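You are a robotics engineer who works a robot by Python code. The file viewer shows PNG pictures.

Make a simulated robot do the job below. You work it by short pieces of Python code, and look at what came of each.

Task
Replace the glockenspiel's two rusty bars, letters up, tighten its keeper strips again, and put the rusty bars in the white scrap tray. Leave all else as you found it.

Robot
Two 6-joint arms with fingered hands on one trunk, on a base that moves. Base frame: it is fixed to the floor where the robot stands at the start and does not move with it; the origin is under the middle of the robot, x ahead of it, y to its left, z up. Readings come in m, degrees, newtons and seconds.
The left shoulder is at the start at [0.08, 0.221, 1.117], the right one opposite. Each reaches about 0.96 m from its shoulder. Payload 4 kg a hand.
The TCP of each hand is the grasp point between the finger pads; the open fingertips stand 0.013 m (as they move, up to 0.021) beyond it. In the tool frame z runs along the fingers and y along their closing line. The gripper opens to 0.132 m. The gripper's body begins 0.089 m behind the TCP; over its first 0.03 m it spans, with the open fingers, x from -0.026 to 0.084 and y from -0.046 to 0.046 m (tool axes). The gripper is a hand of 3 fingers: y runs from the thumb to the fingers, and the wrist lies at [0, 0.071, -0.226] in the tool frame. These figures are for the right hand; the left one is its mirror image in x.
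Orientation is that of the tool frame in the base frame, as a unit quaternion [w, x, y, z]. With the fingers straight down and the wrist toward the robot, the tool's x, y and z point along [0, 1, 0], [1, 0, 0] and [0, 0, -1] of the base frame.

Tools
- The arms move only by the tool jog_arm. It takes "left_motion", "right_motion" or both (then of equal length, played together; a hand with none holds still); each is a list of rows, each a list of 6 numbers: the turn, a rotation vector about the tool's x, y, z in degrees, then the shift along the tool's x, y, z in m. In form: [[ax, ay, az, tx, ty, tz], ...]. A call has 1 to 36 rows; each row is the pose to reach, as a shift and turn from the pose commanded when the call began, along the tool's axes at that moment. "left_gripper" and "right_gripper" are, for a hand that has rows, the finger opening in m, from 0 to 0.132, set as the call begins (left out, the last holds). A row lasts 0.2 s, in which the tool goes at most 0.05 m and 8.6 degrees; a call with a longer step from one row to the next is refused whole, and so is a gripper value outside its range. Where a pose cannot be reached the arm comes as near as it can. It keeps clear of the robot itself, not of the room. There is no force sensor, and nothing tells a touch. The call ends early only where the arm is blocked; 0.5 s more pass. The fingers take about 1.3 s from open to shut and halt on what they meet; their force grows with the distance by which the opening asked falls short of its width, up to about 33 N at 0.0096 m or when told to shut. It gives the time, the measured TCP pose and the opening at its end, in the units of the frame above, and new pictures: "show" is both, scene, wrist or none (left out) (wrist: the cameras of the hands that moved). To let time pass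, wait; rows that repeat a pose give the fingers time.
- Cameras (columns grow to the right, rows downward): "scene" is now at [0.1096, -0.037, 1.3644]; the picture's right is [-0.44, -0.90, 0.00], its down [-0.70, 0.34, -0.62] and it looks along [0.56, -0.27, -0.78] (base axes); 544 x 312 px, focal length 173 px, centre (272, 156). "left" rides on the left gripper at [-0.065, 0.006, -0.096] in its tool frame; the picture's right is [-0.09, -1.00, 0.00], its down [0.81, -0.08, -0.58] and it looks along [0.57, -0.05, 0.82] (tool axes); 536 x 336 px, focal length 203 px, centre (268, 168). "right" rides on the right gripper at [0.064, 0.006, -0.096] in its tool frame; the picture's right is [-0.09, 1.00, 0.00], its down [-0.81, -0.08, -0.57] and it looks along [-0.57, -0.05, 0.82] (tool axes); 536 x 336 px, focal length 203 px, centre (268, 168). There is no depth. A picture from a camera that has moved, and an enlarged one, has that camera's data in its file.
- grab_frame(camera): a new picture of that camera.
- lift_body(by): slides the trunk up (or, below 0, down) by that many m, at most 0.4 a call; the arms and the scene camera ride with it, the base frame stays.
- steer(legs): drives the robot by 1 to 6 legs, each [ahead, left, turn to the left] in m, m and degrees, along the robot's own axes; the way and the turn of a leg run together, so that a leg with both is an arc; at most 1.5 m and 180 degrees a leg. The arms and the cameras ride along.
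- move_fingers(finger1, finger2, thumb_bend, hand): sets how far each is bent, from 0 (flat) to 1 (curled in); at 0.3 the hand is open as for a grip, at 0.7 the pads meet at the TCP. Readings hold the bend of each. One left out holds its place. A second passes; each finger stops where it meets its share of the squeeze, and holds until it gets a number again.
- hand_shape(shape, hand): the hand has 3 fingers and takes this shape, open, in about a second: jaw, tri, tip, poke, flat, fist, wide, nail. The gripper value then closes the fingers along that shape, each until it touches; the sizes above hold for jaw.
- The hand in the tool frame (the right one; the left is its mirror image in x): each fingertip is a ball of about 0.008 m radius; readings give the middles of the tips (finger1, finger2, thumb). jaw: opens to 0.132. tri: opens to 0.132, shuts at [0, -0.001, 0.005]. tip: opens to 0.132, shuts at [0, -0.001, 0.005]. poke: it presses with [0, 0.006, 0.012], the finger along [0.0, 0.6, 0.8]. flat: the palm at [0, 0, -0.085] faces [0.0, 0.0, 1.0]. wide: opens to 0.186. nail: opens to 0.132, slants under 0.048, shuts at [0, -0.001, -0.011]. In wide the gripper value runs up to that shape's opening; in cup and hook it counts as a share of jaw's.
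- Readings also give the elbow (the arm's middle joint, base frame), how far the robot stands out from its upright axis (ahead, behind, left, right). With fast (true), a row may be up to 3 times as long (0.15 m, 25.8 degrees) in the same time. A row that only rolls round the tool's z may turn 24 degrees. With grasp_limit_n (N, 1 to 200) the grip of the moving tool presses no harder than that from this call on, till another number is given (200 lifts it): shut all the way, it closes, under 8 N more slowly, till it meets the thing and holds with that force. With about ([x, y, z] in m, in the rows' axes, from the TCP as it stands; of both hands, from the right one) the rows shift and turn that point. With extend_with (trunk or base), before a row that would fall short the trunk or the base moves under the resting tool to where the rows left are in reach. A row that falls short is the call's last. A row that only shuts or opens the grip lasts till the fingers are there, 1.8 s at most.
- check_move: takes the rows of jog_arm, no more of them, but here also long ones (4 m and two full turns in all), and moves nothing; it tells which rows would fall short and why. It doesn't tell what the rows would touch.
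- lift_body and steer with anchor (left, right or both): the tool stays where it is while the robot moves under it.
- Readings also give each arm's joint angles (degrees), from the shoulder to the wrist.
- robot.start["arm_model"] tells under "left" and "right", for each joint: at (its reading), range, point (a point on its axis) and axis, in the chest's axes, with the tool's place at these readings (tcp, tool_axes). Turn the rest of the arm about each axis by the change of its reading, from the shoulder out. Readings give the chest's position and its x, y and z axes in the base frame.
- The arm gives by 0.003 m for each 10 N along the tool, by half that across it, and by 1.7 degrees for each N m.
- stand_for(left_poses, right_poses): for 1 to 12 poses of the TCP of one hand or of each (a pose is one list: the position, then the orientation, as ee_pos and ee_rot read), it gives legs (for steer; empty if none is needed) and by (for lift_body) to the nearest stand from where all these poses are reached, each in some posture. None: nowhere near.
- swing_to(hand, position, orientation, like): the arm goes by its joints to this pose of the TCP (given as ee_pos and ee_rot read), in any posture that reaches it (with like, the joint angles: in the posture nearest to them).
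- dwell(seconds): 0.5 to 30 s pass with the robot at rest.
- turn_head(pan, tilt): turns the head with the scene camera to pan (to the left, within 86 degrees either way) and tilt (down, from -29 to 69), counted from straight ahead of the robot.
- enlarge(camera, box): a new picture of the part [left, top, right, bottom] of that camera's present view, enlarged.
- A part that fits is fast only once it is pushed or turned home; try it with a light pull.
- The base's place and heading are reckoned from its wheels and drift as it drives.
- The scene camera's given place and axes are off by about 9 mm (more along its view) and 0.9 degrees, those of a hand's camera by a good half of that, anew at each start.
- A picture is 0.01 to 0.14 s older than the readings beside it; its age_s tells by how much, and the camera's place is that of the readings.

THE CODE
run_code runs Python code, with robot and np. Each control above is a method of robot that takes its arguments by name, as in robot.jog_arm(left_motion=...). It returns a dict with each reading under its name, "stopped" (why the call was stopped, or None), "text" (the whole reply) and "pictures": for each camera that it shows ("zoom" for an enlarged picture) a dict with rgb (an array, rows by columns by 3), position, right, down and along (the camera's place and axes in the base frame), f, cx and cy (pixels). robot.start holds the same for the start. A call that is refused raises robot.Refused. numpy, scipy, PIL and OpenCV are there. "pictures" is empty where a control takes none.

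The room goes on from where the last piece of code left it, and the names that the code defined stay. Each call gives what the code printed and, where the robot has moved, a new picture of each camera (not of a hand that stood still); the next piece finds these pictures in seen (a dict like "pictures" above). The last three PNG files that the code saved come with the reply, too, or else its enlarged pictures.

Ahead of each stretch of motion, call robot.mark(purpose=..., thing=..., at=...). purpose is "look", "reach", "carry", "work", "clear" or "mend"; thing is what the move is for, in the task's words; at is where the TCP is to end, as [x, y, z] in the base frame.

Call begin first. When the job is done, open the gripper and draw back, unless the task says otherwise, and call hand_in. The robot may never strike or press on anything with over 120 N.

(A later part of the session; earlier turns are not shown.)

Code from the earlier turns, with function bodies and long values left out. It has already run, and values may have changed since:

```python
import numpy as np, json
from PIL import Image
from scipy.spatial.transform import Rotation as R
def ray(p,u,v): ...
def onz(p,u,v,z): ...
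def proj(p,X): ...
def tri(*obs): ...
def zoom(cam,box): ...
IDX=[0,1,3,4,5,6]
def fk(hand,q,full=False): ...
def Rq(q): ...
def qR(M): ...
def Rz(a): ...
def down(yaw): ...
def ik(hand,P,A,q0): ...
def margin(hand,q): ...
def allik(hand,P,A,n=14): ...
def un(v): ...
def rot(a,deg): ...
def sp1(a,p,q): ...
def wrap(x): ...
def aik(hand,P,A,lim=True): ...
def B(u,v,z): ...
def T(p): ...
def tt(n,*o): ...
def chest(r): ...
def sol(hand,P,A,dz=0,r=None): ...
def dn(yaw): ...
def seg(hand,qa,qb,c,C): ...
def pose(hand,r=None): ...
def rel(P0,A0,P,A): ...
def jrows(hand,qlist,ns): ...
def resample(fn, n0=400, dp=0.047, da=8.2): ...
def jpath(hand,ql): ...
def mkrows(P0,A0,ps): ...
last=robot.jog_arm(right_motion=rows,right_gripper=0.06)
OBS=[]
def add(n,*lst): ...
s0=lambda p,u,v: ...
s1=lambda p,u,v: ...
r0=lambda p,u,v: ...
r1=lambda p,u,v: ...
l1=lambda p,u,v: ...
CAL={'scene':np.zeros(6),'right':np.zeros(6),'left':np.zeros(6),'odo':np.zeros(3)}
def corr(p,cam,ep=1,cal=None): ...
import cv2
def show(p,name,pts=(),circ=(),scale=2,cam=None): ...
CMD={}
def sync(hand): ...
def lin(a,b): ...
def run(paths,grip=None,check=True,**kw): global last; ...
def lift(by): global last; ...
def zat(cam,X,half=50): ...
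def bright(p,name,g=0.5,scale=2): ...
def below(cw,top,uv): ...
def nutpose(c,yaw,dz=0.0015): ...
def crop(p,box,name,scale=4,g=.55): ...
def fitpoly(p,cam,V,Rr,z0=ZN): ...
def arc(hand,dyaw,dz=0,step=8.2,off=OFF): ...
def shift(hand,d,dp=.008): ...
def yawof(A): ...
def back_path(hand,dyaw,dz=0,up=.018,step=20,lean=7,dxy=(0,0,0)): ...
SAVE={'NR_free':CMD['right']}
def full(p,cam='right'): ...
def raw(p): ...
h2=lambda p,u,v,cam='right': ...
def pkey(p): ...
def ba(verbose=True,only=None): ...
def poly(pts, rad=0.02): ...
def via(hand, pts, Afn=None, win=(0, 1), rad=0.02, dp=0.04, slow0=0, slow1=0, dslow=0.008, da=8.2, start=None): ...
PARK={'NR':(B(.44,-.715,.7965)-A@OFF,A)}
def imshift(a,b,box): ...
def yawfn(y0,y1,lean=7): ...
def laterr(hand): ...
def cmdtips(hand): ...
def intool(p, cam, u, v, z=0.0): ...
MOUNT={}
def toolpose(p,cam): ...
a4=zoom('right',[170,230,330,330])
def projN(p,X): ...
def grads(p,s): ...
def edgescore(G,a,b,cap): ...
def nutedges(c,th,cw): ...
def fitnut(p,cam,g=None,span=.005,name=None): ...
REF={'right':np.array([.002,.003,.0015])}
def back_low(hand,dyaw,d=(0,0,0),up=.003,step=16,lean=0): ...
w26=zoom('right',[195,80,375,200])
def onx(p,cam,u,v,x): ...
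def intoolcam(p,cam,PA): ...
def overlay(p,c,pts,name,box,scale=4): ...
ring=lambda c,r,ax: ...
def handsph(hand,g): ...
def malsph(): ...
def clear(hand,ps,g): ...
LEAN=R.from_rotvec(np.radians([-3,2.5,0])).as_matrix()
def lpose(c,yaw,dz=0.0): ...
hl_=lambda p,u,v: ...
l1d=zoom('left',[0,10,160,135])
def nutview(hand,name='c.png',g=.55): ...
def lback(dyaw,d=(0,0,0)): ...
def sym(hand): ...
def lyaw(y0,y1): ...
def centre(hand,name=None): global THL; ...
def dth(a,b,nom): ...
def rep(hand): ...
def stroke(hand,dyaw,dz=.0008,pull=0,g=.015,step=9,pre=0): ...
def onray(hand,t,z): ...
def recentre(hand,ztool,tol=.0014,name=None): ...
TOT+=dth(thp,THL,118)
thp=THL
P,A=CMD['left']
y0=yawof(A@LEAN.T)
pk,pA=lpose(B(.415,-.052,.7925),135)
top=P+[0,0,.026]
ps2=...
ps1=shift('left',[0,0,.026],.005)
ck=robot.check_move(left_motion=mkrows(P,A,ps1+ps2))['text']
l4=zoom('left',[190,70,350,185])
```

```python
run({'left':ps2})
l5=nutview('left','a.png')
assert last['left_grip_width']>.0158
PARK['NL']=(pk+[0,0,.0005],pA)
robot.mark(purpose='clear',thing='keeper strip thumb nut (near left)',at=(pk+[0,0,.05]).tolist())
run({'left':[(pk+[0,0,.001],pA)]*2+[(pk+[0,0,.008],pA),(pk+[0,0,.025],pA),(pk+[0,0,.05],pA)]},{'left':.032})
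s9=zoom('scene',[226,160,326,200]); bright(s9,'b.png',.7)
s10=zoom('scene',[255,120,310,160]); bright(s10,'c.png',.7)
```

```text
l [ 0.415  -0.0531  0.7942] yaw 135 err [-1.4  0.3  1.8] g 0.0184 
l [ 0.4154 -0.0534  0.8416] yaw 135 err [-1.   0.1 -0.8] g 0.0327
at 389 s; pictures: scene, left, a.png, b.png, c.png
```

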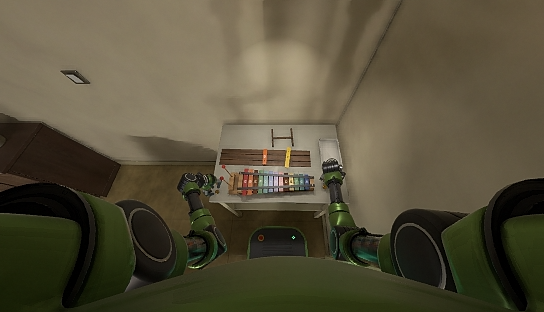

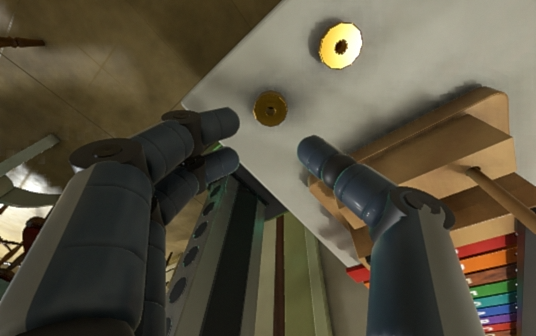

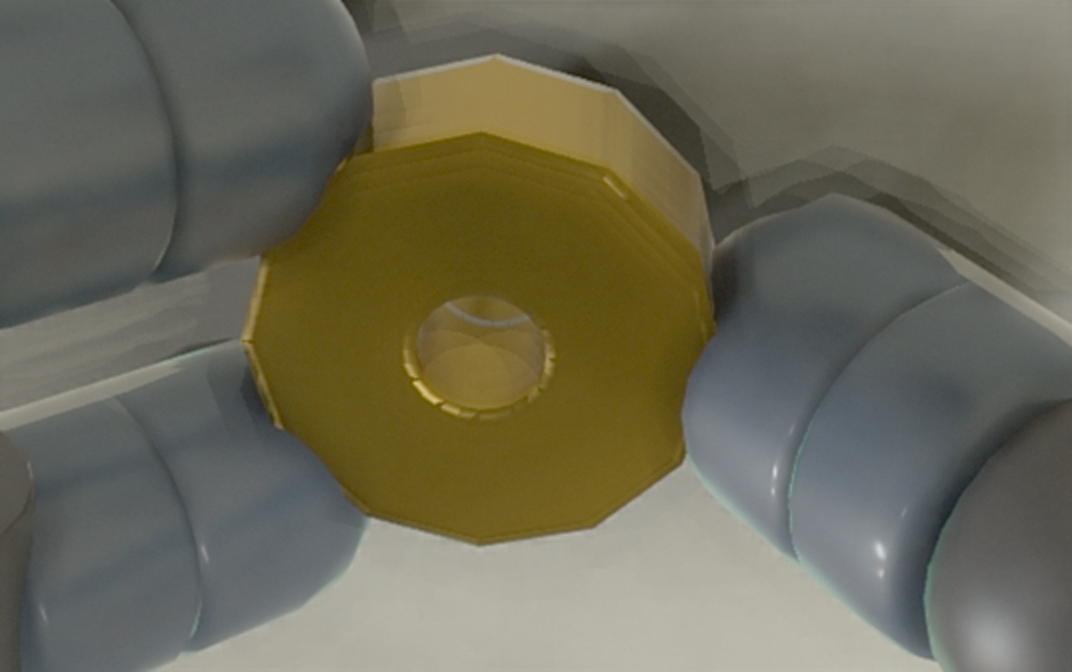

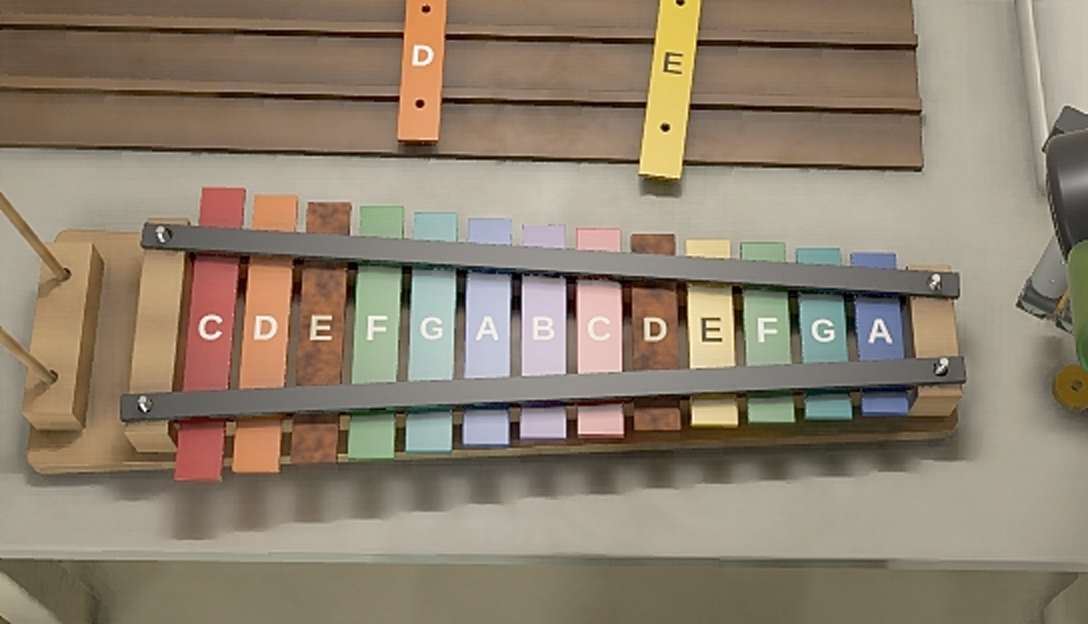

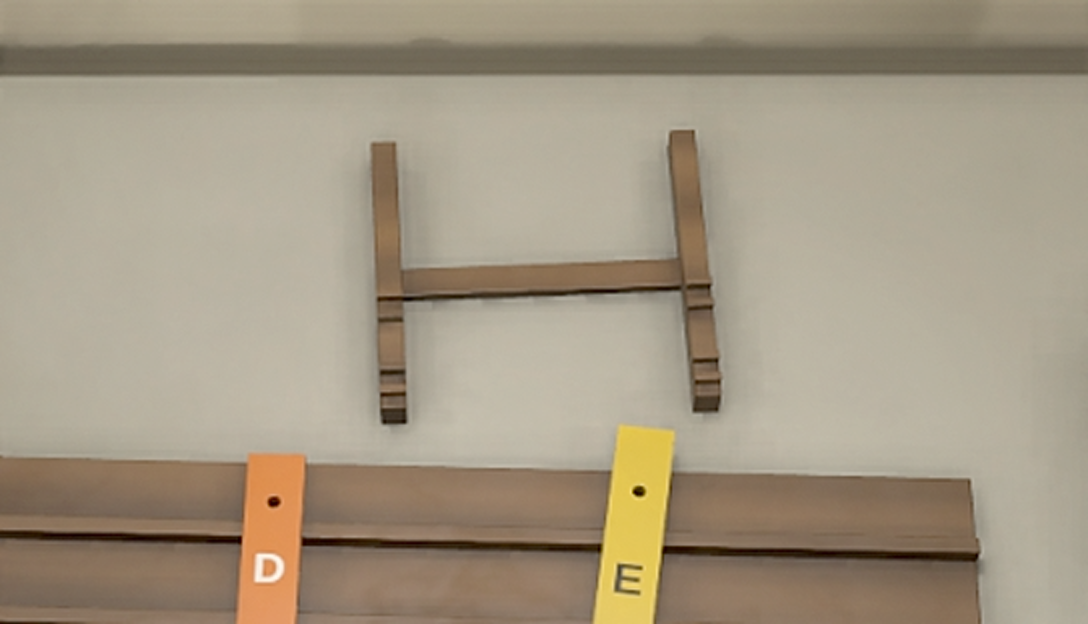

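```python
add('restLn',h2(s10,393,407,'scene'),h2(a4,393,512),hl_(l1d,22,445))
cs=corr(s10,'scene'); ca=corr(a4,'right')
print('rest corner',tri((cs,406/2,406/2),(ca,378/2,506/2),(corr(l1d,'left'),50/2,458/2)))
X=tri((cs,406/2,406/2),(ca,378/2,506/2),(corr(l1d,'left'),50/2,458/2))[0]; print(T(X), below(ca,X,[385/2,438/2]))
OBS[:]=[o for o in OBS if o[0]!='restLn']
zr_=.801
for n,uv in [('L near',(393,407)),('L r1',(393,390)),('L r2',(392,369)),('L r3',(390,317)),('L r4',(389,297)),('L far',(383,143)),('R near',(706,395)),('R r1',(706,377)),('R r2',(705,357)),('R r3',(701,304)),('R r4',(699,284)),('R far',(682,130)),('Lw',(379,340)),('Lw',(403,340))]:
    print(n,T(onz(cs,uv[0]/2,uv[1]/2,zr_+.004*(' r' in n))))
print('cross',T(onz(cs,270,263/2,.791)),T(onz(cs,270,290/2,.791)))
cs=corr(s9,'scene')
for n,uv in [('FL',(163,236)),('NL',(144,406)),('FR',(935,283)),('NR',(941,369))]: print(n,T(onz(cs,uv[0]/2,uv[1]/2,.843)))
cw=corr(w26,'right'); print('FRs',T(onz(cw,215,162,.854)),'NRs',T(onz(cw,390,55,.854)))
for n,uvs in [('newE',[(714,114),(767,184),(134,360),(58,307)]),('newD',[(957,455),(997,496),(613,596),(565,561)])]:
    Q=np.array([T(onz(ca,u/2,v/2,.802)) for u,v in uvs]); print(n,Q.mean(0),np.linalg.norm(Q[0]-Q[3]),np.linalg.norm(Q[1]-Q[2]),np.linalg.norm(Q[0]-Q[1]),np.linalg.norm(Q[2]-Q[3]))
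print('thick',below(ca,onz(ca,357,57,.802),[711/2,93/2]))
```

```text
rest corner (array([ 0.7946, -0.2634,  0.792 ]), [array([-5.7, -0.7]), array([-1. , -4.8]), array([-16. ,  -8.1])])
[ 0.7368 -0.3974  0.792 ] (np.float64(0.014164264184200222), array([-0.046 , -0.0071]))
L near [ 0.7302 -0.3968  0.801 ]
L r1 [ 0.7366 -0.3969  0.805 ]
L r2 [ 0.7475 -0.3966  0.805 ]
L r3 [ 0.7748 -0.3959  0.805 ]
L r4 [ 0.7854 -0.3956  0.805 ]
L far [ 0.8732 -0.3935  0.801 ]
R near [ 0.7336 -0.5355  0.801 ]
R r1 [ 0.7404 -0.5356  0.805 ]
R r2 [ 0.7508 -0.5358  0.805 ]
R r3 [ 0.7787 -0.5357  0.805 ]
R r4 [ 0.7893 -0.5355  0.805 ]
R far [ 0.8774 -0.5333  0.801 ]
Lw [ 0.7652 -0.3908  0.801 ]
Lw [ 0.765  -0.4016  0.801 ]
cross [ 0.8114 -0.465   0.791 ] [ 0.7967 -0.4645  0.791 ]
FL [ 0.5175 -0.1995  0.843 ]
NL [ 0.419  -0.1965  0.843 ]
FR [ 0.4827 -0.6308  0.843 ]
NR [ 0.4335 -0.6285  0.843 ]
FRs [ 0.4819 -0.6307  0.854 ] NRs [ 0.4344 -0.6297  0.854 ]
newE [ 0.641  -0.4962  0.802 ] 0.15131480341754133 0.15083843083378082 0.024392938567902804 0.024632652837315895
newD [ 0.6485 -0.3433  0.802 ] 0.11234518212339929 0.11311628348738421 0.024952705425801976 0.025538635589898388
thick (np.float64(0.004389821712203641), array([ 1.1545, -0.043 ]))
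at 389 s; pictures: none, as the robot has not moved
```

```python
STUD={'FL':np.array([.5165,-.1997]),'NL':np.array([.4185,-.1975]),'FR':np.array([.482,-.6305]),'NR':np.array([.4342,-.6292])}
def solall(hand,P,A,dz):
    c,C=chest(last); return [q for q in aik(hand,C.T@(P-c-[0,0,dz]),C.T@A,False) if q[5]<0]
def strip_pts(L,Rr,aL,aR):
    d=un(L-Rr); return L-d*aL,Rr+d*aR,np.degrees(np.arctan2(d[1],d[0]))+90
def restends(u,vc,ang):
    d=np.array([-np.sin(np.radians(ang)),np.cos(np.radians(ang))]); return np.array([u,vc])+d*.216,np.array([u,vc])-d*.216
for dz in(-.25,-.30,-.34):
  print('dz',dz)
  for n,(L,Rr),z in [('far',(STUD['FL'],STUD['FR']),.8465),('near',(STUD['NL'],STUD['NR']),.8465),('near up',(STUD['NL'],STUD['NR']),.88),('rest1',restends(.7655,-.445,0),.805),('rest2',restends(.815,-.445,0),.805),('rest2 up',restends(.815,-.445,0),.84)]:
    s=n.ljust(9)
    for aL,aR in((.06,.06),(.09,.09)):
        a,b,y=strip_pts(L,Rr,aL,aR)
        for h,p in(('left',a),('right',b)):
            q=solall(h,B(*p,z),dn(y),dz); s+=' %s%s'%(h[0],q[0][IDX].round().astype(int).tolist() if q else None)
    print(s)
```

```text
dz -0.25
far       l[-9, -3, 118, -3, -75, -176] r[-14, -6, 121, -12, -77, -163] l[-14, -2, 117, -6, -76, -171] r[-18, -4, 119, -15, -78, -159]
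near      l[-14, -17, 131, -10, -76, -165] r[-15, -14, 129, -8, -75, -168] l[-20, -15, 129, -14, -77, -159] r[-21, -13, 128, -12, -77, -163]
near up   l[-14, -14, 135, -10, -82, -166] r[-15, -12, 133, -8, -82, -169] l[-20, -13, 134, -14, -83, -161] r[-21, -11, 132, -12, -83, -164]
rest1     l[-9, 37, 53, -7, -52, -169] r[-4, 36, 55, -3, -52, -175] l[-11, 39, 51, -9, -51, -165] r[-7, 37, 54, -5, -52, -172]
rest2     l[-8, 55, 21, -9, -37, -167] r[-4, 52, 27, -4, -39, -175] lNone r[-6, 53, 23, -6, -37, -170]
rest2 up  l[-8, 50, 37, -7, -47, -169] r[-4, 48, 39, -3, -48, -175] l[-10, 52, 33, -10, -46, -165] r[-6, 49, 38, -5, -47, -172]
dz -0.3
far       l[-9, 0, 124, -3, -84, -176] r[-13, -3, 127, -11, -86, -165] l[-14, 1, 123, -6, -84, -172] r[-18, -1, 125, -14, -87, -161]
near      l[-14, -13, 137, -10, -85, -167] r[-15, -11, 135, -8, -85, -170] l[-20, -12, 136, -14, -86, -162] r[-21, -10, 134, -12, -86, -165]
near up   l[-14, -10, 141, -10, -92, -168] r[-15, -8, 139, -8, -92, -171] l[-20, -8, 139, -14, -93, -163] r[-21, -6, 137, -12, -92, -166]
rest1     l[-9, 37, 62, -6, -60, -170] r[-4, 36, 64, -3, -60, -176] l[-11, 38, 60, -9, -60, -167] r[-7, 37, 63, -5, -60, -172]
rest2     l[-8, 49, 41, -7, -50, -170] r[-4, 48, 43, -3, -51, -176] l[-10, 51, 37, -9, -49, -166] r[-6, 49, 41, -5, -50, -172]
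rest2 up  l[-8, 48, 48, -6, -57, -170] r[-4, 47, 49, -3, -57, -176] l[-10, 50, 45, -8, -56, -167] r[-6, 48, 48, -5, -57, -173]
dz -0.34
far       l[-9, 4, 127, -3, -91, -176] r[-13, 1, 131, -11, -93, -167] l[-14, 4, 127, -6, -92, -173] r[-18, 3, 129, -14, -94, -163]
near      l[-14, -9, 141, -10, -93, -168] r[-15, -7, 139, -8, -93, -171] l[-20, -8, 140, -14, -94, -164] r[-21, -6, 138, -12, -94, -166]
near up   l[-14, -5, 144, -10, -101, -170] r[-15, -3, 142, -8, -100, -172] l[-20, -3, 143, -14, -101, -166] r[-21, -2, 141, -12, -101, -168]
rest1     l[-9, 38, 67, -6, -66, -171] r[-4, 37, 69, -3, -66, -176] l[-11, 39, 66, -8, -66, -168] r[-7, 38, 68, -5, -66, -173]
rest2     l[-8, 48, 48, -6, -57, -171] r[-4, 47, 50, -3, -58, -176] l[-10, 50, 46, -8, -57, -167] r[-6, 48, 49, -5, -58, -173]
rest2 up  l[-8, 49, 53, -6, -63, -171] r[-4, 48, 55, -2, -63, -176] l[-10, 50, 51, -8, -62, -168] r[-6, 49, 54, -4, -63, -173]
at 389 s; pictures: none, as the robot has not moved
```

```python
SK=8.5
def gripposes(L,Rr,z,aL=.06,aR=.06,sk=SK):
    a,b,y=strip_pts(L,Rr,aL,aR)
    return {'left':(B(*a,z),dn(y+sk)),'right':(B(*b,z),dn(y-sk))}
G=gripposes(STUD['FL'],STUD['FR'],.885)
for dz in(0,-.1,-.2,-.27): print(dz,[solall(h,*G[h],dz)[0][IDX].round().tolist() for h in G])
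yl=yawof(G['left'][1]); print(yl,yawof(G['right'][1]))
def lfn(s):
    y=135+(yl-135)*s; k=min(1,(1-s)*3); return dn(y)@R.from_rotvec(np.radians([-3,2.5,0])*k).as_matrix()
psl=via('left',[B(.47,-.045,.88),B(.55,-.045,.89),B(.60,-.12,.893),B(.585,-.24,.89),G['left'][0]],lfn,win=(.12,1),rad=.05,dp=.045,da=12)
pr0=CMD['right'][0]
psr=via('right',[np.r_[pr0[:2],.89],G['right'][0]],G['right'][1],rad=.04,dp=.012)
print(len(psl),len(psr),(clear('left',psl,.034)*1000).round())
print(robot.check_move(left_motion=mkrows(*CMD['left'],psl))['text']); print(robot.check_move(right_motion=mkrows(*CMD['right'],psr))['text'])
```

```text
0 [[-11.0, -3.0, 83.0, -14.0, -41.0, -158.0], [-15.0, -6.0, 85.0, -25.0, -46.0, -140.0]]
-0.1 [[-11.0, -5.0, 102.0, -11.0, -58.0, -162.0], [-15.0, -8.0, 104.0, -20.0, -61.0, -148.0]]
-0.2 [[-11.0, -3.0, 116.0, -10.0, -74.0, -166.0], [-15.0, -6.0, 119.0, -18.0, -77.0, -154.0]]
-0.27 [[-11.0, 1.0, 124.0, -10.0, -87.0, -168.0], [-15.0, -1.0, 127.0, -18.0, -89.0, -158.0]]
-176.07867872843516 166.92132127156484
28 16 [37. 33. 28. 26. 25. 26. 27. 28. 29. 29. 30. 31. 33. 35. 36. 38. 41. 44. 47. 45. 43. 40. 37. 33. 27. 23. 21. 21.]
every row is in reach
left fingertips at the last pose, as now bent (base frame): [[0.522, -0.162, 0.881], [0.527, -0.185, 0.881], [0.572, -0.162, 0.882]]
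every row is in reach
right fingertips at the last pose, as now bent (base frame): [[0.549, -0.489, 0.881], [0.551, -0.465, 0.881], [0.605, -0.48, 0.882]]
at 389 s; pictures: scene
```

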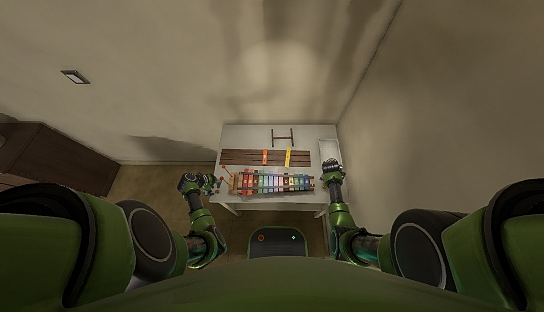

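```python
def runf(paths,grip=None,**kw):
    try: return run(paths,grip,**kw)
    except robot.Refused as e:
        print('refused:',e); return run(paths,grip,fast=True,**kw)
psr=via('right',[np.r_[pr0[:2],.89],G['right'][0]],G['right'][1],rad=.04,dp=.0068)[:28]; psr[-1]=G['right']
robot.mark(purpose='reach',thing='far keeper strip',at=G['left'][0].tolist())
runf({'left':psl,'right':psr},{'left':.028,'right':.028})
pre={h:pose(h) for h in G}
last=robot.lift_body(by=-.27,anchor='both'); print(last['text'])
for h in G: rep(h)
```

```text
refused: row 2 steps farther than a row can; nothing moved
l [ 0.5113 -0.2606  0.8859] yaw -176 err [-0.4 -1.1  0.9] g 0.028 
r [ 0.4849 -0.572   0.8861] yaw 167 err [-1.8 -1.3  1.1] g 0.0278 
time: 399.8
left_ee_pos: [0.5478, -0.1687, 0.886]
left_ee_rot: [-0.001, 0.788, -0.615, 0.004]
left_grip_width: 0.028
left_shape: jaw
left_bend: [0.62, 0.62, 0.61]
left_fingertips: [[-0.0133, 0.0221, 0.0054], [0.012, 0.0224, 0.0059], [0.0001, -0.0231, 0.0041]]
left_joint angles: [-11.1, 0.6, 0.0, 125.3, -9.7, -86.6, -167.6]
left_elbow: [0.1785, -0.1821, 0.9433]
right_ee_pos: [0.5765, -0.479, 0.8854]
right_ee_rot: [0.0, -0.687, 0.727, 0.0]
right_grip_width: 0.0278
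right_shape: jaw
right_bend: [0.61, 0.61, 0.61]
right_fingertips: [[0.0123, 0.0221, 0.006], [-0.0115, 0.0219, 0.0055], [-0.0002, -0.0234, 0.0035]]
right_joint angles: [-15.3, -1.8, 0.0, 127.9, -17.7, -89.7, -157.4]
right_elbow: [0.2343, -0.6051, 0.9422]
trunk travel left (down, up): [-0.569, 0.271]
robot x, y, heading: [0.0946, -0.4102, 10.0]
stands out: [0.554, 0.29, 0.305, 0.309]
chest position: [0.0964, -0.4084, 1.3177]
chest axes: [[0.9852, 0.1712, -0.0018], [-0.1712, 0.9852, 0.0], [0.0018, 0.0003, 1.0]]
head pan, tilt: [-0.1, 62.1]
l [ 0.5102 -0.2613  0.886 ] yaw -176 err [-1.5 -1.8  1. ] g 0.028 
r [ 0.4846 -0.5718  0.8854] yaw 167 err [-2.2 -1.1  0.4] g 0.0278
at 400 s; pictures: scene, right, left
```

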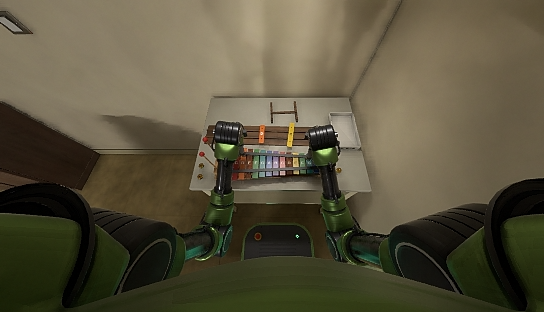

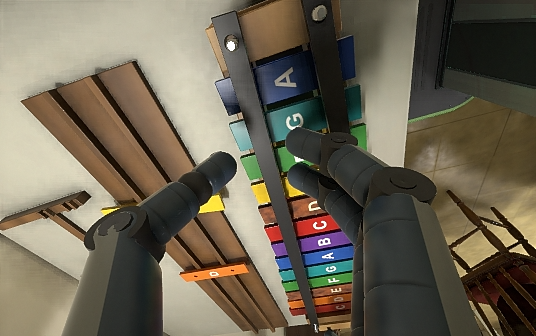

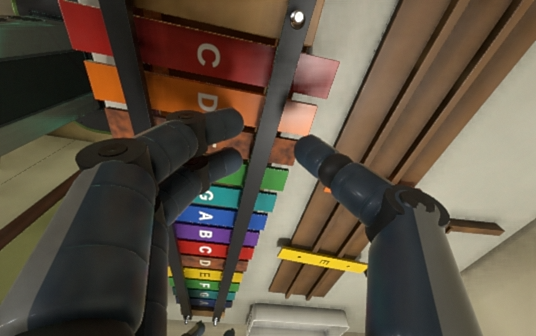

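```python
r1a=zoom('right',[180,0,370,140]); bright(r1a,'a.png',.55)
l6=zoom('left',[190,0,380,140]); bright(l6,'b.png',.55)
cw=corr(r1a,'right'); cl=corr(l6,'left')
print('R',[proj(cw,B(*STUD[n],z))*2 for n in('FR','NR') for z in(.854,.843)],proj(cw,np.r_[pose('right')[0][:2],.843])*2)
print('L',[proj(cl,B(*STUD[n],z))*2 for n in('FL',) for z in(.854,.843)],proj(cl,np.r_[pose('left')[0][:2],.843])*2)
```

```text
R [array([320.2   , 220.6507]), array([334.0174, 213.9624]), array([756.5993,  63.8162]), array([734.8606,  69.7855])] [475.2705 649.1707]
L [array([623.6568,  67.8796]), array([609.7348,  71.5154])] [463.4094 574.5407]
at 400 s; pictures: a.png, b.png
```

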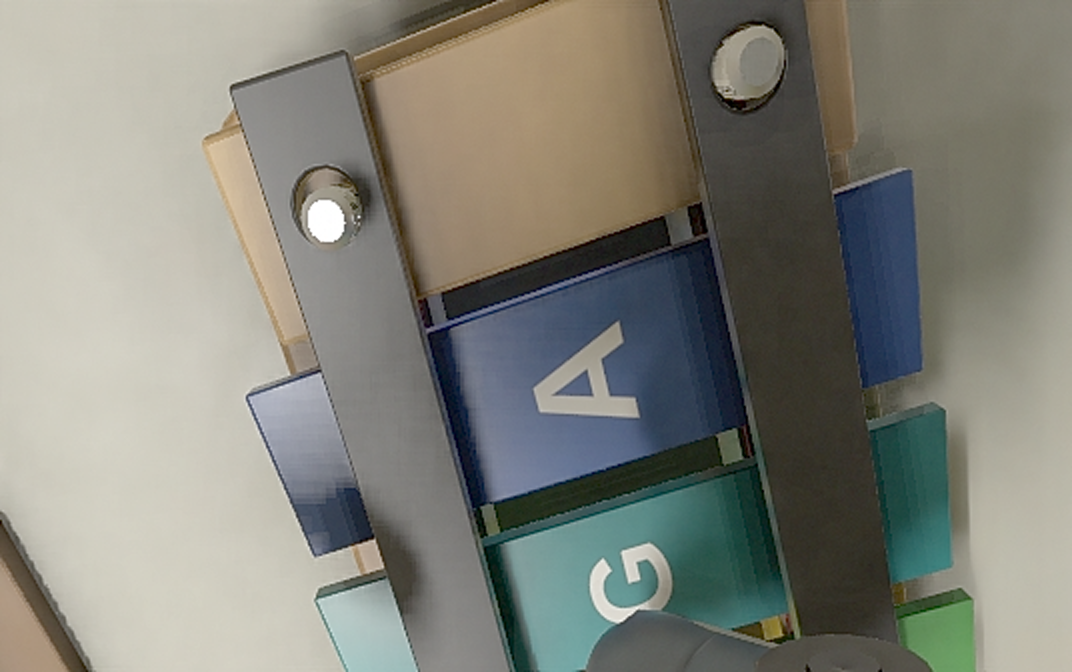

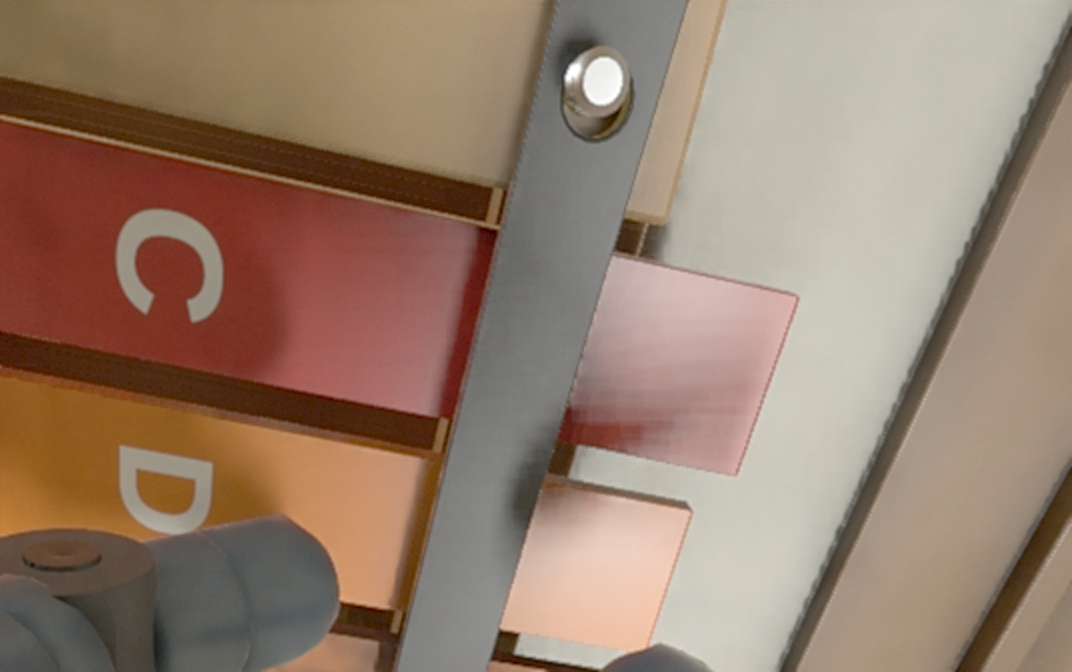

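```python
ZS=.843
for n,c_,uvs in [('R',cw,[(327,204),(412,650),(510,650),(231,92),(349,55)]),('L',cl,[(598,95),(418,575),(518,575),(553,0),(686,0)])]:
    Q=[T(onz(c_,u/2,v/2,ZS)) for u,v in uvs]; print(n,'hole',Q[0],'mid',(Q[1]+Q[2])/2,'w',np.linalg.norm(Q[1]-Q[2]),np.linalg.norm(Q[3]-Q[4]))
print('stud tops',T(onz(cw,163,110.5,.854)),T(onz(cw,379,32,.854)),T(onz(cl,301.5,40,.854)))
for h,p in(('right',r1a),('left',l6)): print(h,'cam-implied tcp',T(toolpose(p,h)[0]),'reading',T(pose(h)[0]),'cmd',T(CMD[h][0]))
print(cmdtips('left'),cmdtips('right'))
```

```text
R hole [ 0.4824 -0.6317  0.843 ] mid [ 0.4867 -0.5724  0.843 ] w 0.01487611626388983 0.013892775803608716
L hole [ 0.5157 -0.202   0.843 ] mid [ 0.5109 -0.2612  0.843 ] w 0.014862366147454308 0.014550795744388513
stud tops [ 0.4814 -0.6303  0.854 ] [ 0.4341 -0.6291  0.854 ] [ 0.5146 -0.201   0.854 ]
right cam-implied tcp [ 0.484  -0.571   0.8853] reading [ 0.4846 -0.5718  0.8854] cmd [ 0.4868 -0.5707  0.885 ]
left cam-implied tcp [ 0.5097 -0.2604  0.8874] reading [ 0.5102 -0.2613  0.886 ] cmd [ 0.5117 -0.2595  0.885 ]
[[-1.6 -2.6  1.2]
 [-1.4 -1.2  1.7]
 [-1.9 -1.2  1.1]] [[-1.6 -1.2  0.4]
 [-1.8 -0.9  0.9]
 [-2.2 -1.5 -0.1]]
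at 400 s; pictures: scene
```

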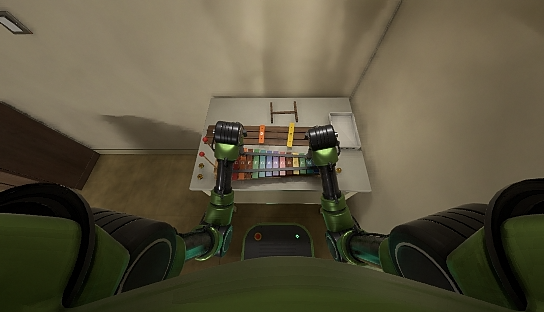

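```python
OLD={'left':B(-.0015,-.0005,.0006),'right':B(-.0017,-.0009,.0009)}
for D_ in(PARK,SAVE):
    for k in D_: D_[k]=(D_[k][0]+OLD['left' if k[1]=='L' else 'right'],D_[k][1])
CMD['left']=(CMD['left'][0]+B(-.0016,-.0014,.0012),CMD['left'][1]); CMD['right']=(CMD['right'][0]+B(-.002,-.0011,.0005),CMD['right'][1])
GF={'left':(np.r_[(CMD['left'][0]+B(.0012,0,0))[:2],.8465],CMD['left'][1]),'right':(np.r_[(CMD['right'][0]+B(.0025,0,0))[:2],.8465],CMD['right'][1])}
def both(G,dzs): return {h:[(G[h][0]+[0,0,z],G[h][1]) for z in dzs] for h in G}
robot.mark(purpose='reach',thing='far keeper strip',at=GF['left'][0].tolist())
run(both(GF,[.022,.011,.004,0]))
run(both(GF,[0]),{'left':.007,'right':.007})
for h in GF: print(last[h+'_fingertips'])
BOXR=[190,0,370,215]; BOXL=[180,0,360,200]
def ends(tag=None):
    a=zoom('right',BOXR); b=zoom('left',BOXL)
    im=np.hstack([b['rgb'][:,110:430],a['rgb'][:,110:430]]); Image.fromarray(cv2.resize((255*(im/255.)**.55).astype(np.uint8),None,fx=2,fy=2,interpolation=cv2.INTER_CUBIC)).save(tag or 'a.png'); return b,a
e0=ends()
```

```text
l [ 0.5104 -0.2616  0.8475] yaw -176 err [-0.9 -0.7  1. ] g 0.028 
r [ 0.4852 -0.5721  0.8468] yaw 167 err [-2.1 -0.3  0.3] g 0.0278 
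l [ 0.5105 -0.2615  0.8473] yaw -176 err [-0.8 -0.6  0.8] g 0.0125 
r [ 0.4874 -0.5715  0.8457] yaw 167 err [ 0.1  0.3 -0.8] g 0.0153 
[[-0.0115, 0.0117, 0.0035], [0.0111, 0.0143, 0.0047], [0.0007, -0.0115, 0.0032]]
[[0.0117, 0.0111, 0.0042], [-0.0123, 0.0151, 0.0055], [-0.0004, -0.0134, 0.0024]]
at 403 s; pictures: scene, right, left, a.png
```

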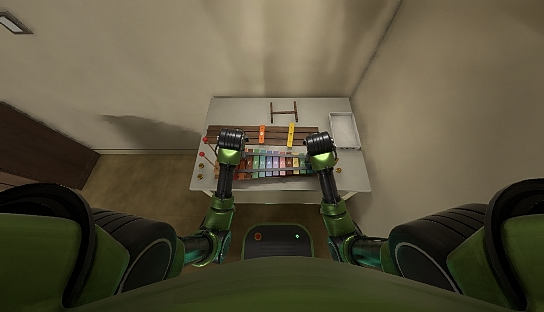

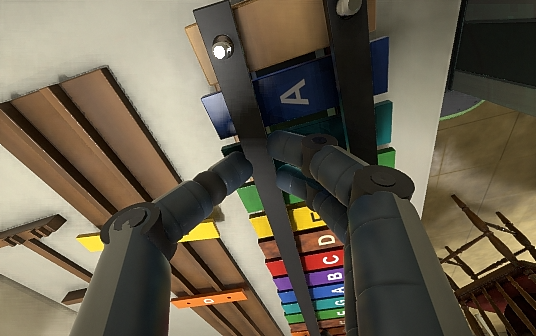

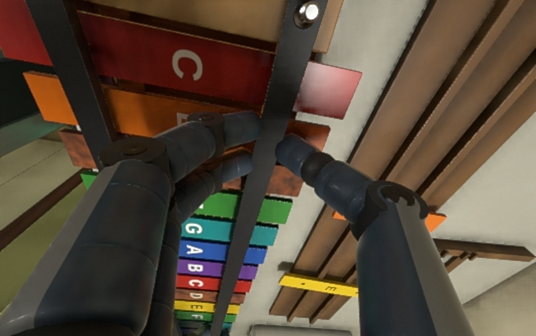

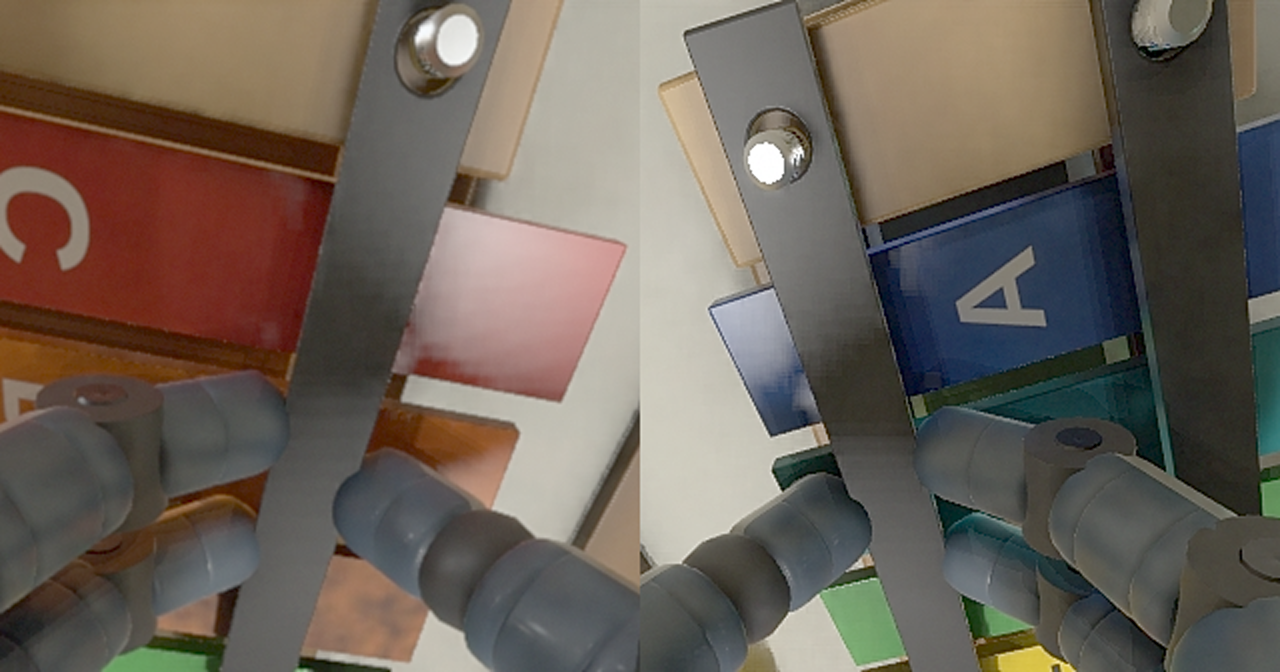

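```python
robot.mark(purpose='carry',thing='far keeper strip',at=B(.815,-.289,.806).tolist())
run(both(GF,[.002,.0045,.007]))
for h in GF: print(last[h+'_fingertips'])
e1=ends()
```

```text
l [ 0.5109 -0.2608  0.8537] yaw -176 err [-0.4  0.1  0.2] g 0.012 
r [ 0.487  -0.5711  0.8542] yaw 167 err [-0.3  0.6  0.7] g 0.0147 
[[-0.0115, 0.0117, 0.0035], [0.0111, 0.0143, 0.0047], [-0.0004, -0.0126, 0.0031]]
[[0.0117, 0.0111, 0.0042], [-0.0121, 0.0138, 0.0054], [-0.0004, -0.0134, 0.0024]]
at 404 s; pictures: scene, right, left, a.png
```

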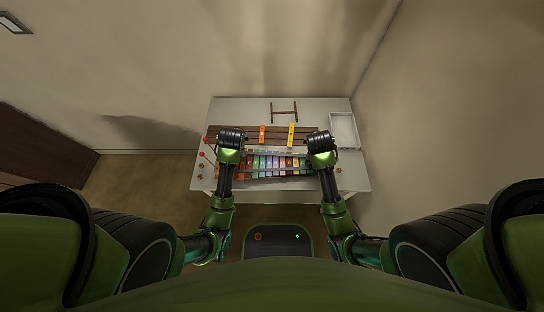

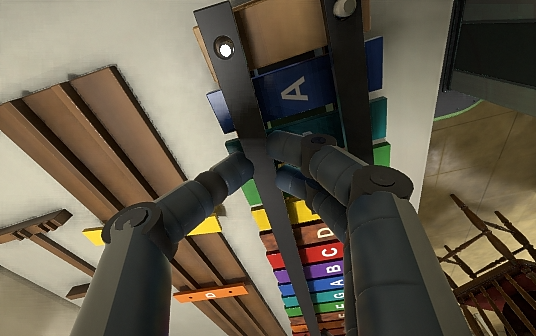

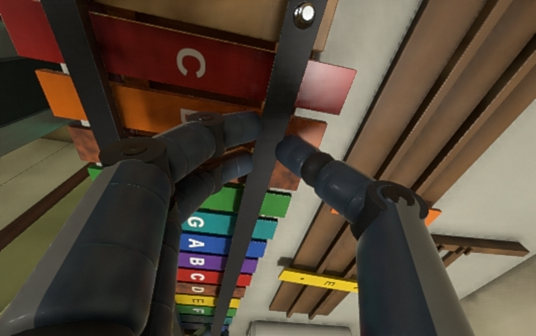

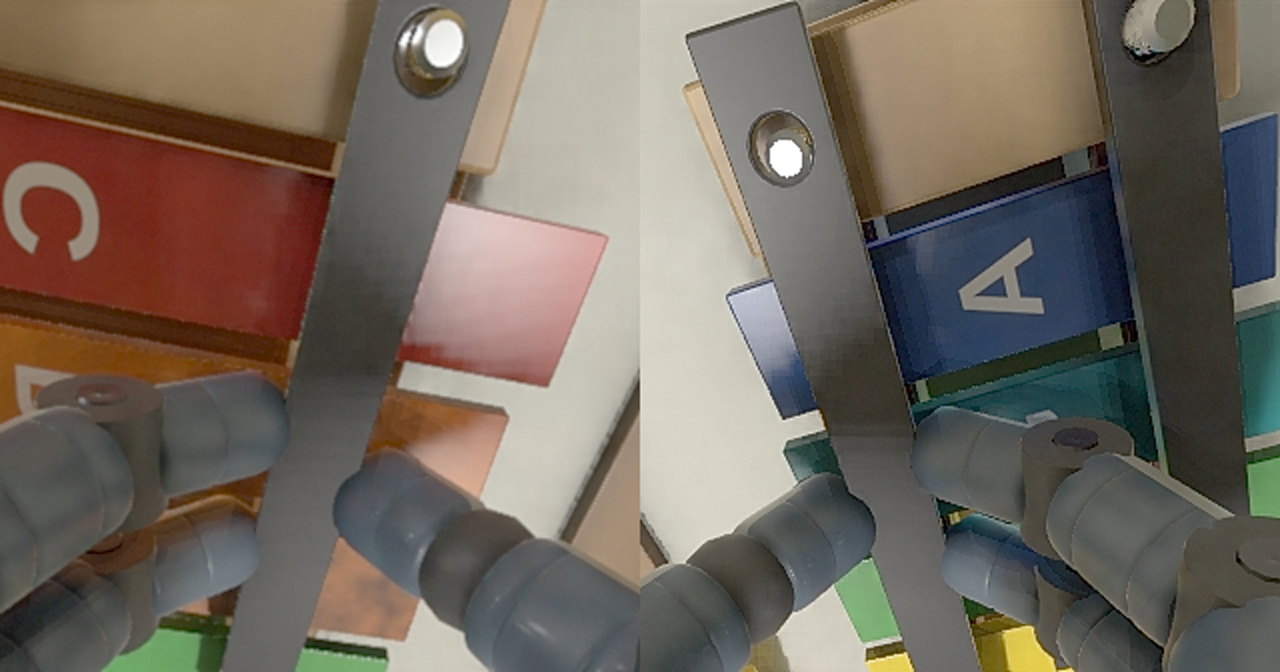

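```python
def carry(c0,pts,ang,win=(.15,.85),**kw):
    # rigid motion of both hands: centre c0 follows pts, turning by ang about the vertical
    ps=via('left',pts,lambda s:Rz(ang*s),win=win,start=(c0,np.eye(3)),**kw)
    return {h:[(c+Q@(CMD[h][0]-c0),Q@CMD[h][1]) for c,Q in ps] for h in('left','right')}
def hcentre(): return (CMD['left'][0]+CMD['right'][0])/2
c0=hcentre(); print(T(c0))
tgt=B(.815,-.445,.817)
pp=carry(c0,[np.r_[c0[:2],.885],B(.78,-.445,.875),B(.815,-.445,.85),tgt],4.58,rad=.02,dp=.035,slow0=.012,slow1=.004,dslow=.006)
print(len(pp['left']),clear('left',pp['left'],.014).min(),[T(p).round(3).tolist() for p,a in pp['left'][:7]])
run(pp)
e2=ends()
l7=zoom('left',[170,150,390,300]); bright(l7,'b.png',.6)
r7=zoom('right',[170,150,390,300]); bright(r7,'c.png',.6)
```

```text
[ 0.4993 -0.4163  0.8535]
16 0.02389207573991139 [[0.511, -0.261, 0.859], [0.511, -0.261, 0.865], [0.512, -0.261, 0.873], [0.523, -0.262, 0.884], [0.555, -0.265, 0.883], [0.586, -0.269, 0.882], [0.618, -0.272, 0.881]]
l [ 0.8152 -0.2895  0.8159] yaw -171 err [ 0.7 -0.4 -1.1] g 0.012 
r [ 0.8179 -0.6011  0.8171] yaw 172 err [ 2.4 -0.1  0.1] g 0.0145
at 408 s; pictures: scene, right, left, a.png, b.png, c.png
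```

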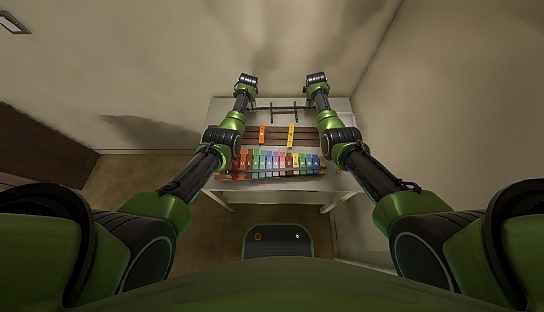

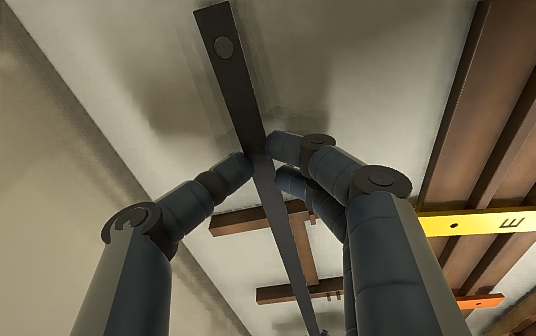

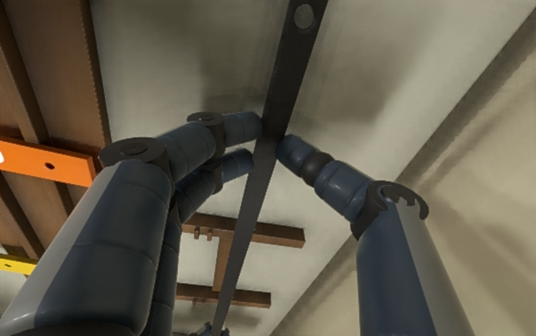

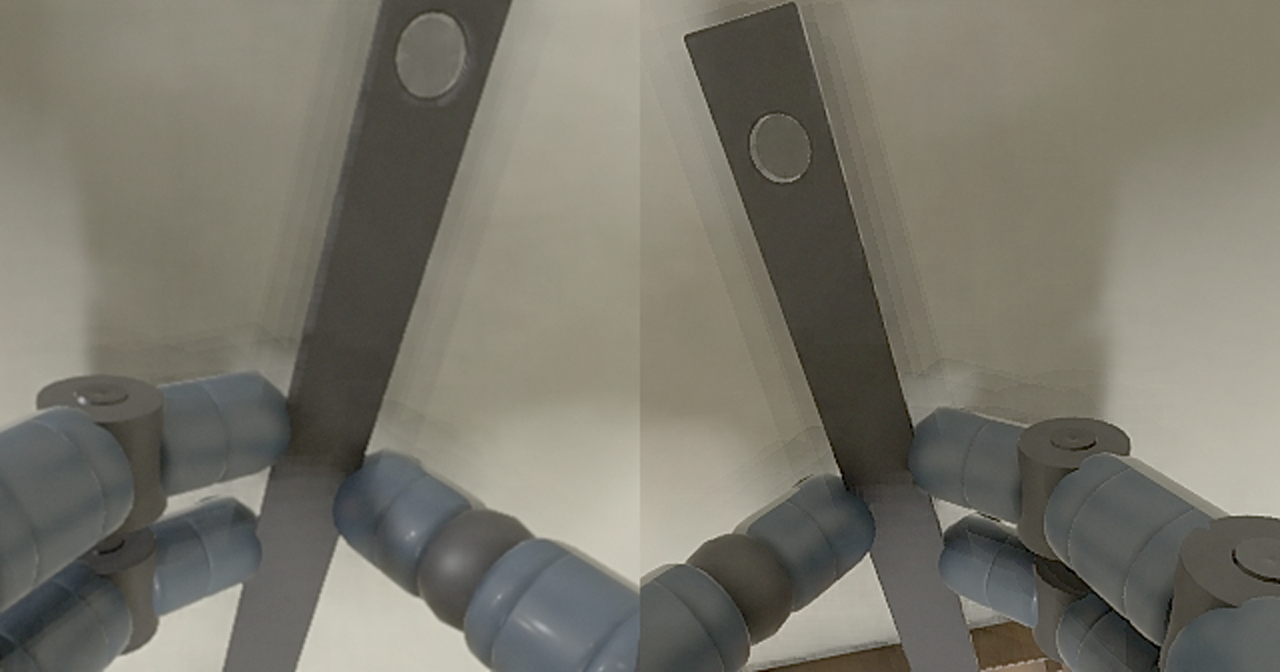

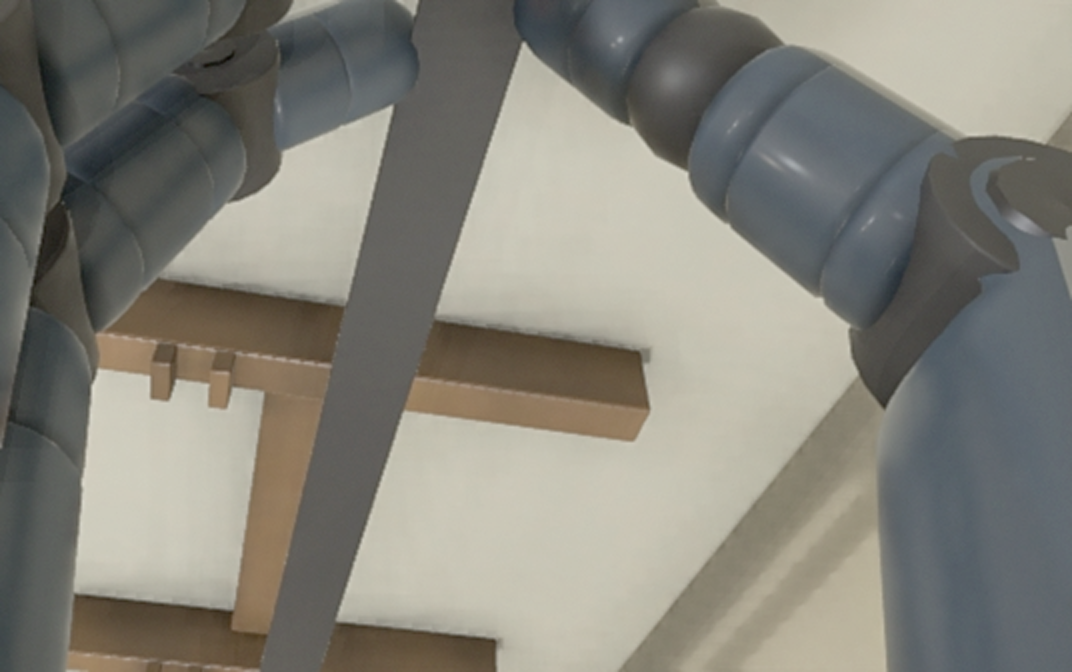

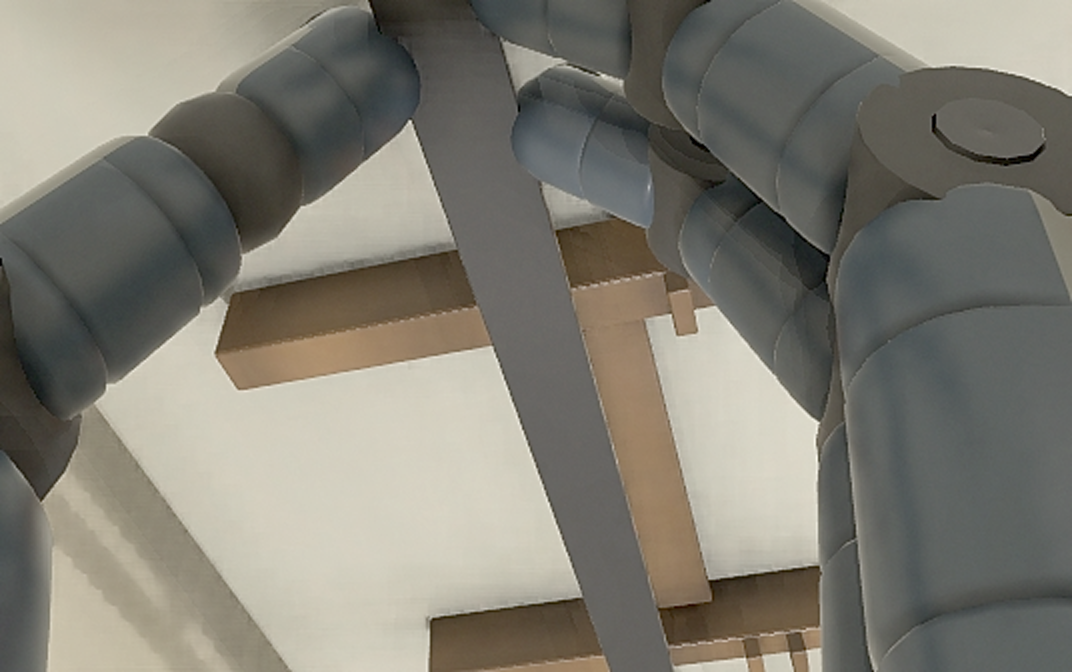

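```python
cl=corr(l7,'left'); cw=corr(r7,'right')
b=onz(cl,641/2,351/2,.7805); print(T(b),below(cl,b,[325,203.5]))
b=onz(cw,117,146.5,.7805); print(T(b),below(cw,b,[108,177.5]))
print('cross junction L',tri((cl,264/2,393/2),(cw,712/2,603/2))[0].round(4), 'far corner L arm',T(tri((cl,317,220.5),(corr(s10,'scene'),396/2,143/2))[0]),'far corner R arm',T(tri((cw,108,177.5),(corr(s10,'scene'),694/2,130/2))[0]))
for n,c_,uv in [('r4 L',cl,(218,390)),('r3 L',cl,(160,382)),('r4 R',cw,(685,313))]: print(n,T(onz(c_,uv[0]/2,uv[1]/2,.8)))
```

```text
[ 0.8753 -0.3894  0.7805] (np.float64(-0.014282216099832247), array([ 0.222 , -0.0376]))
[ 0.8794 -0.5373  0.7805] (np.float64(-0.015430206338717806), array([-0.051 , -0.0149]))
cross junction L [ 0.8554 -0.2653  0.7911] far corner L arm [ 0.8755 -0.3995  0.7968] far corner R arm [ 0.8786 -0.5392  0.7981]
r4 L [ 0.7874 -0.3982  0.8   ]
r3 L [ 0.7762 -0.3984  0.8   ]
r4 R [ 0.7919 -0.5329  0.8   ]
at 408 s; pictures: none, as the robot has not moved
```

```python
GR2={h:(np.r_[CMD[h][0][:2],.8042],CMD[h][1]) for h in CMD}
run(both(GR2,[.007,.003,0]))
e3=ends()
l8=zoom('left',[190,200,330,290]); bright(l8,'b.png',.6)
r8=zoom('right',[195,185,335,275]); bright(r8,'c.png',.6)
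```

```text
l [ 0.8141 -0.2896  0.8044] yaw -171 err [-0.5 -0.5  0.2] g 0.0116 
r [ 0.818  -0.6011  0.8038] yaw 172 err [ 2.5 -0.2 -0.4] g 0.0138
at 409 s; pictures: scene, right, left, a.png, b.png, c.png
```

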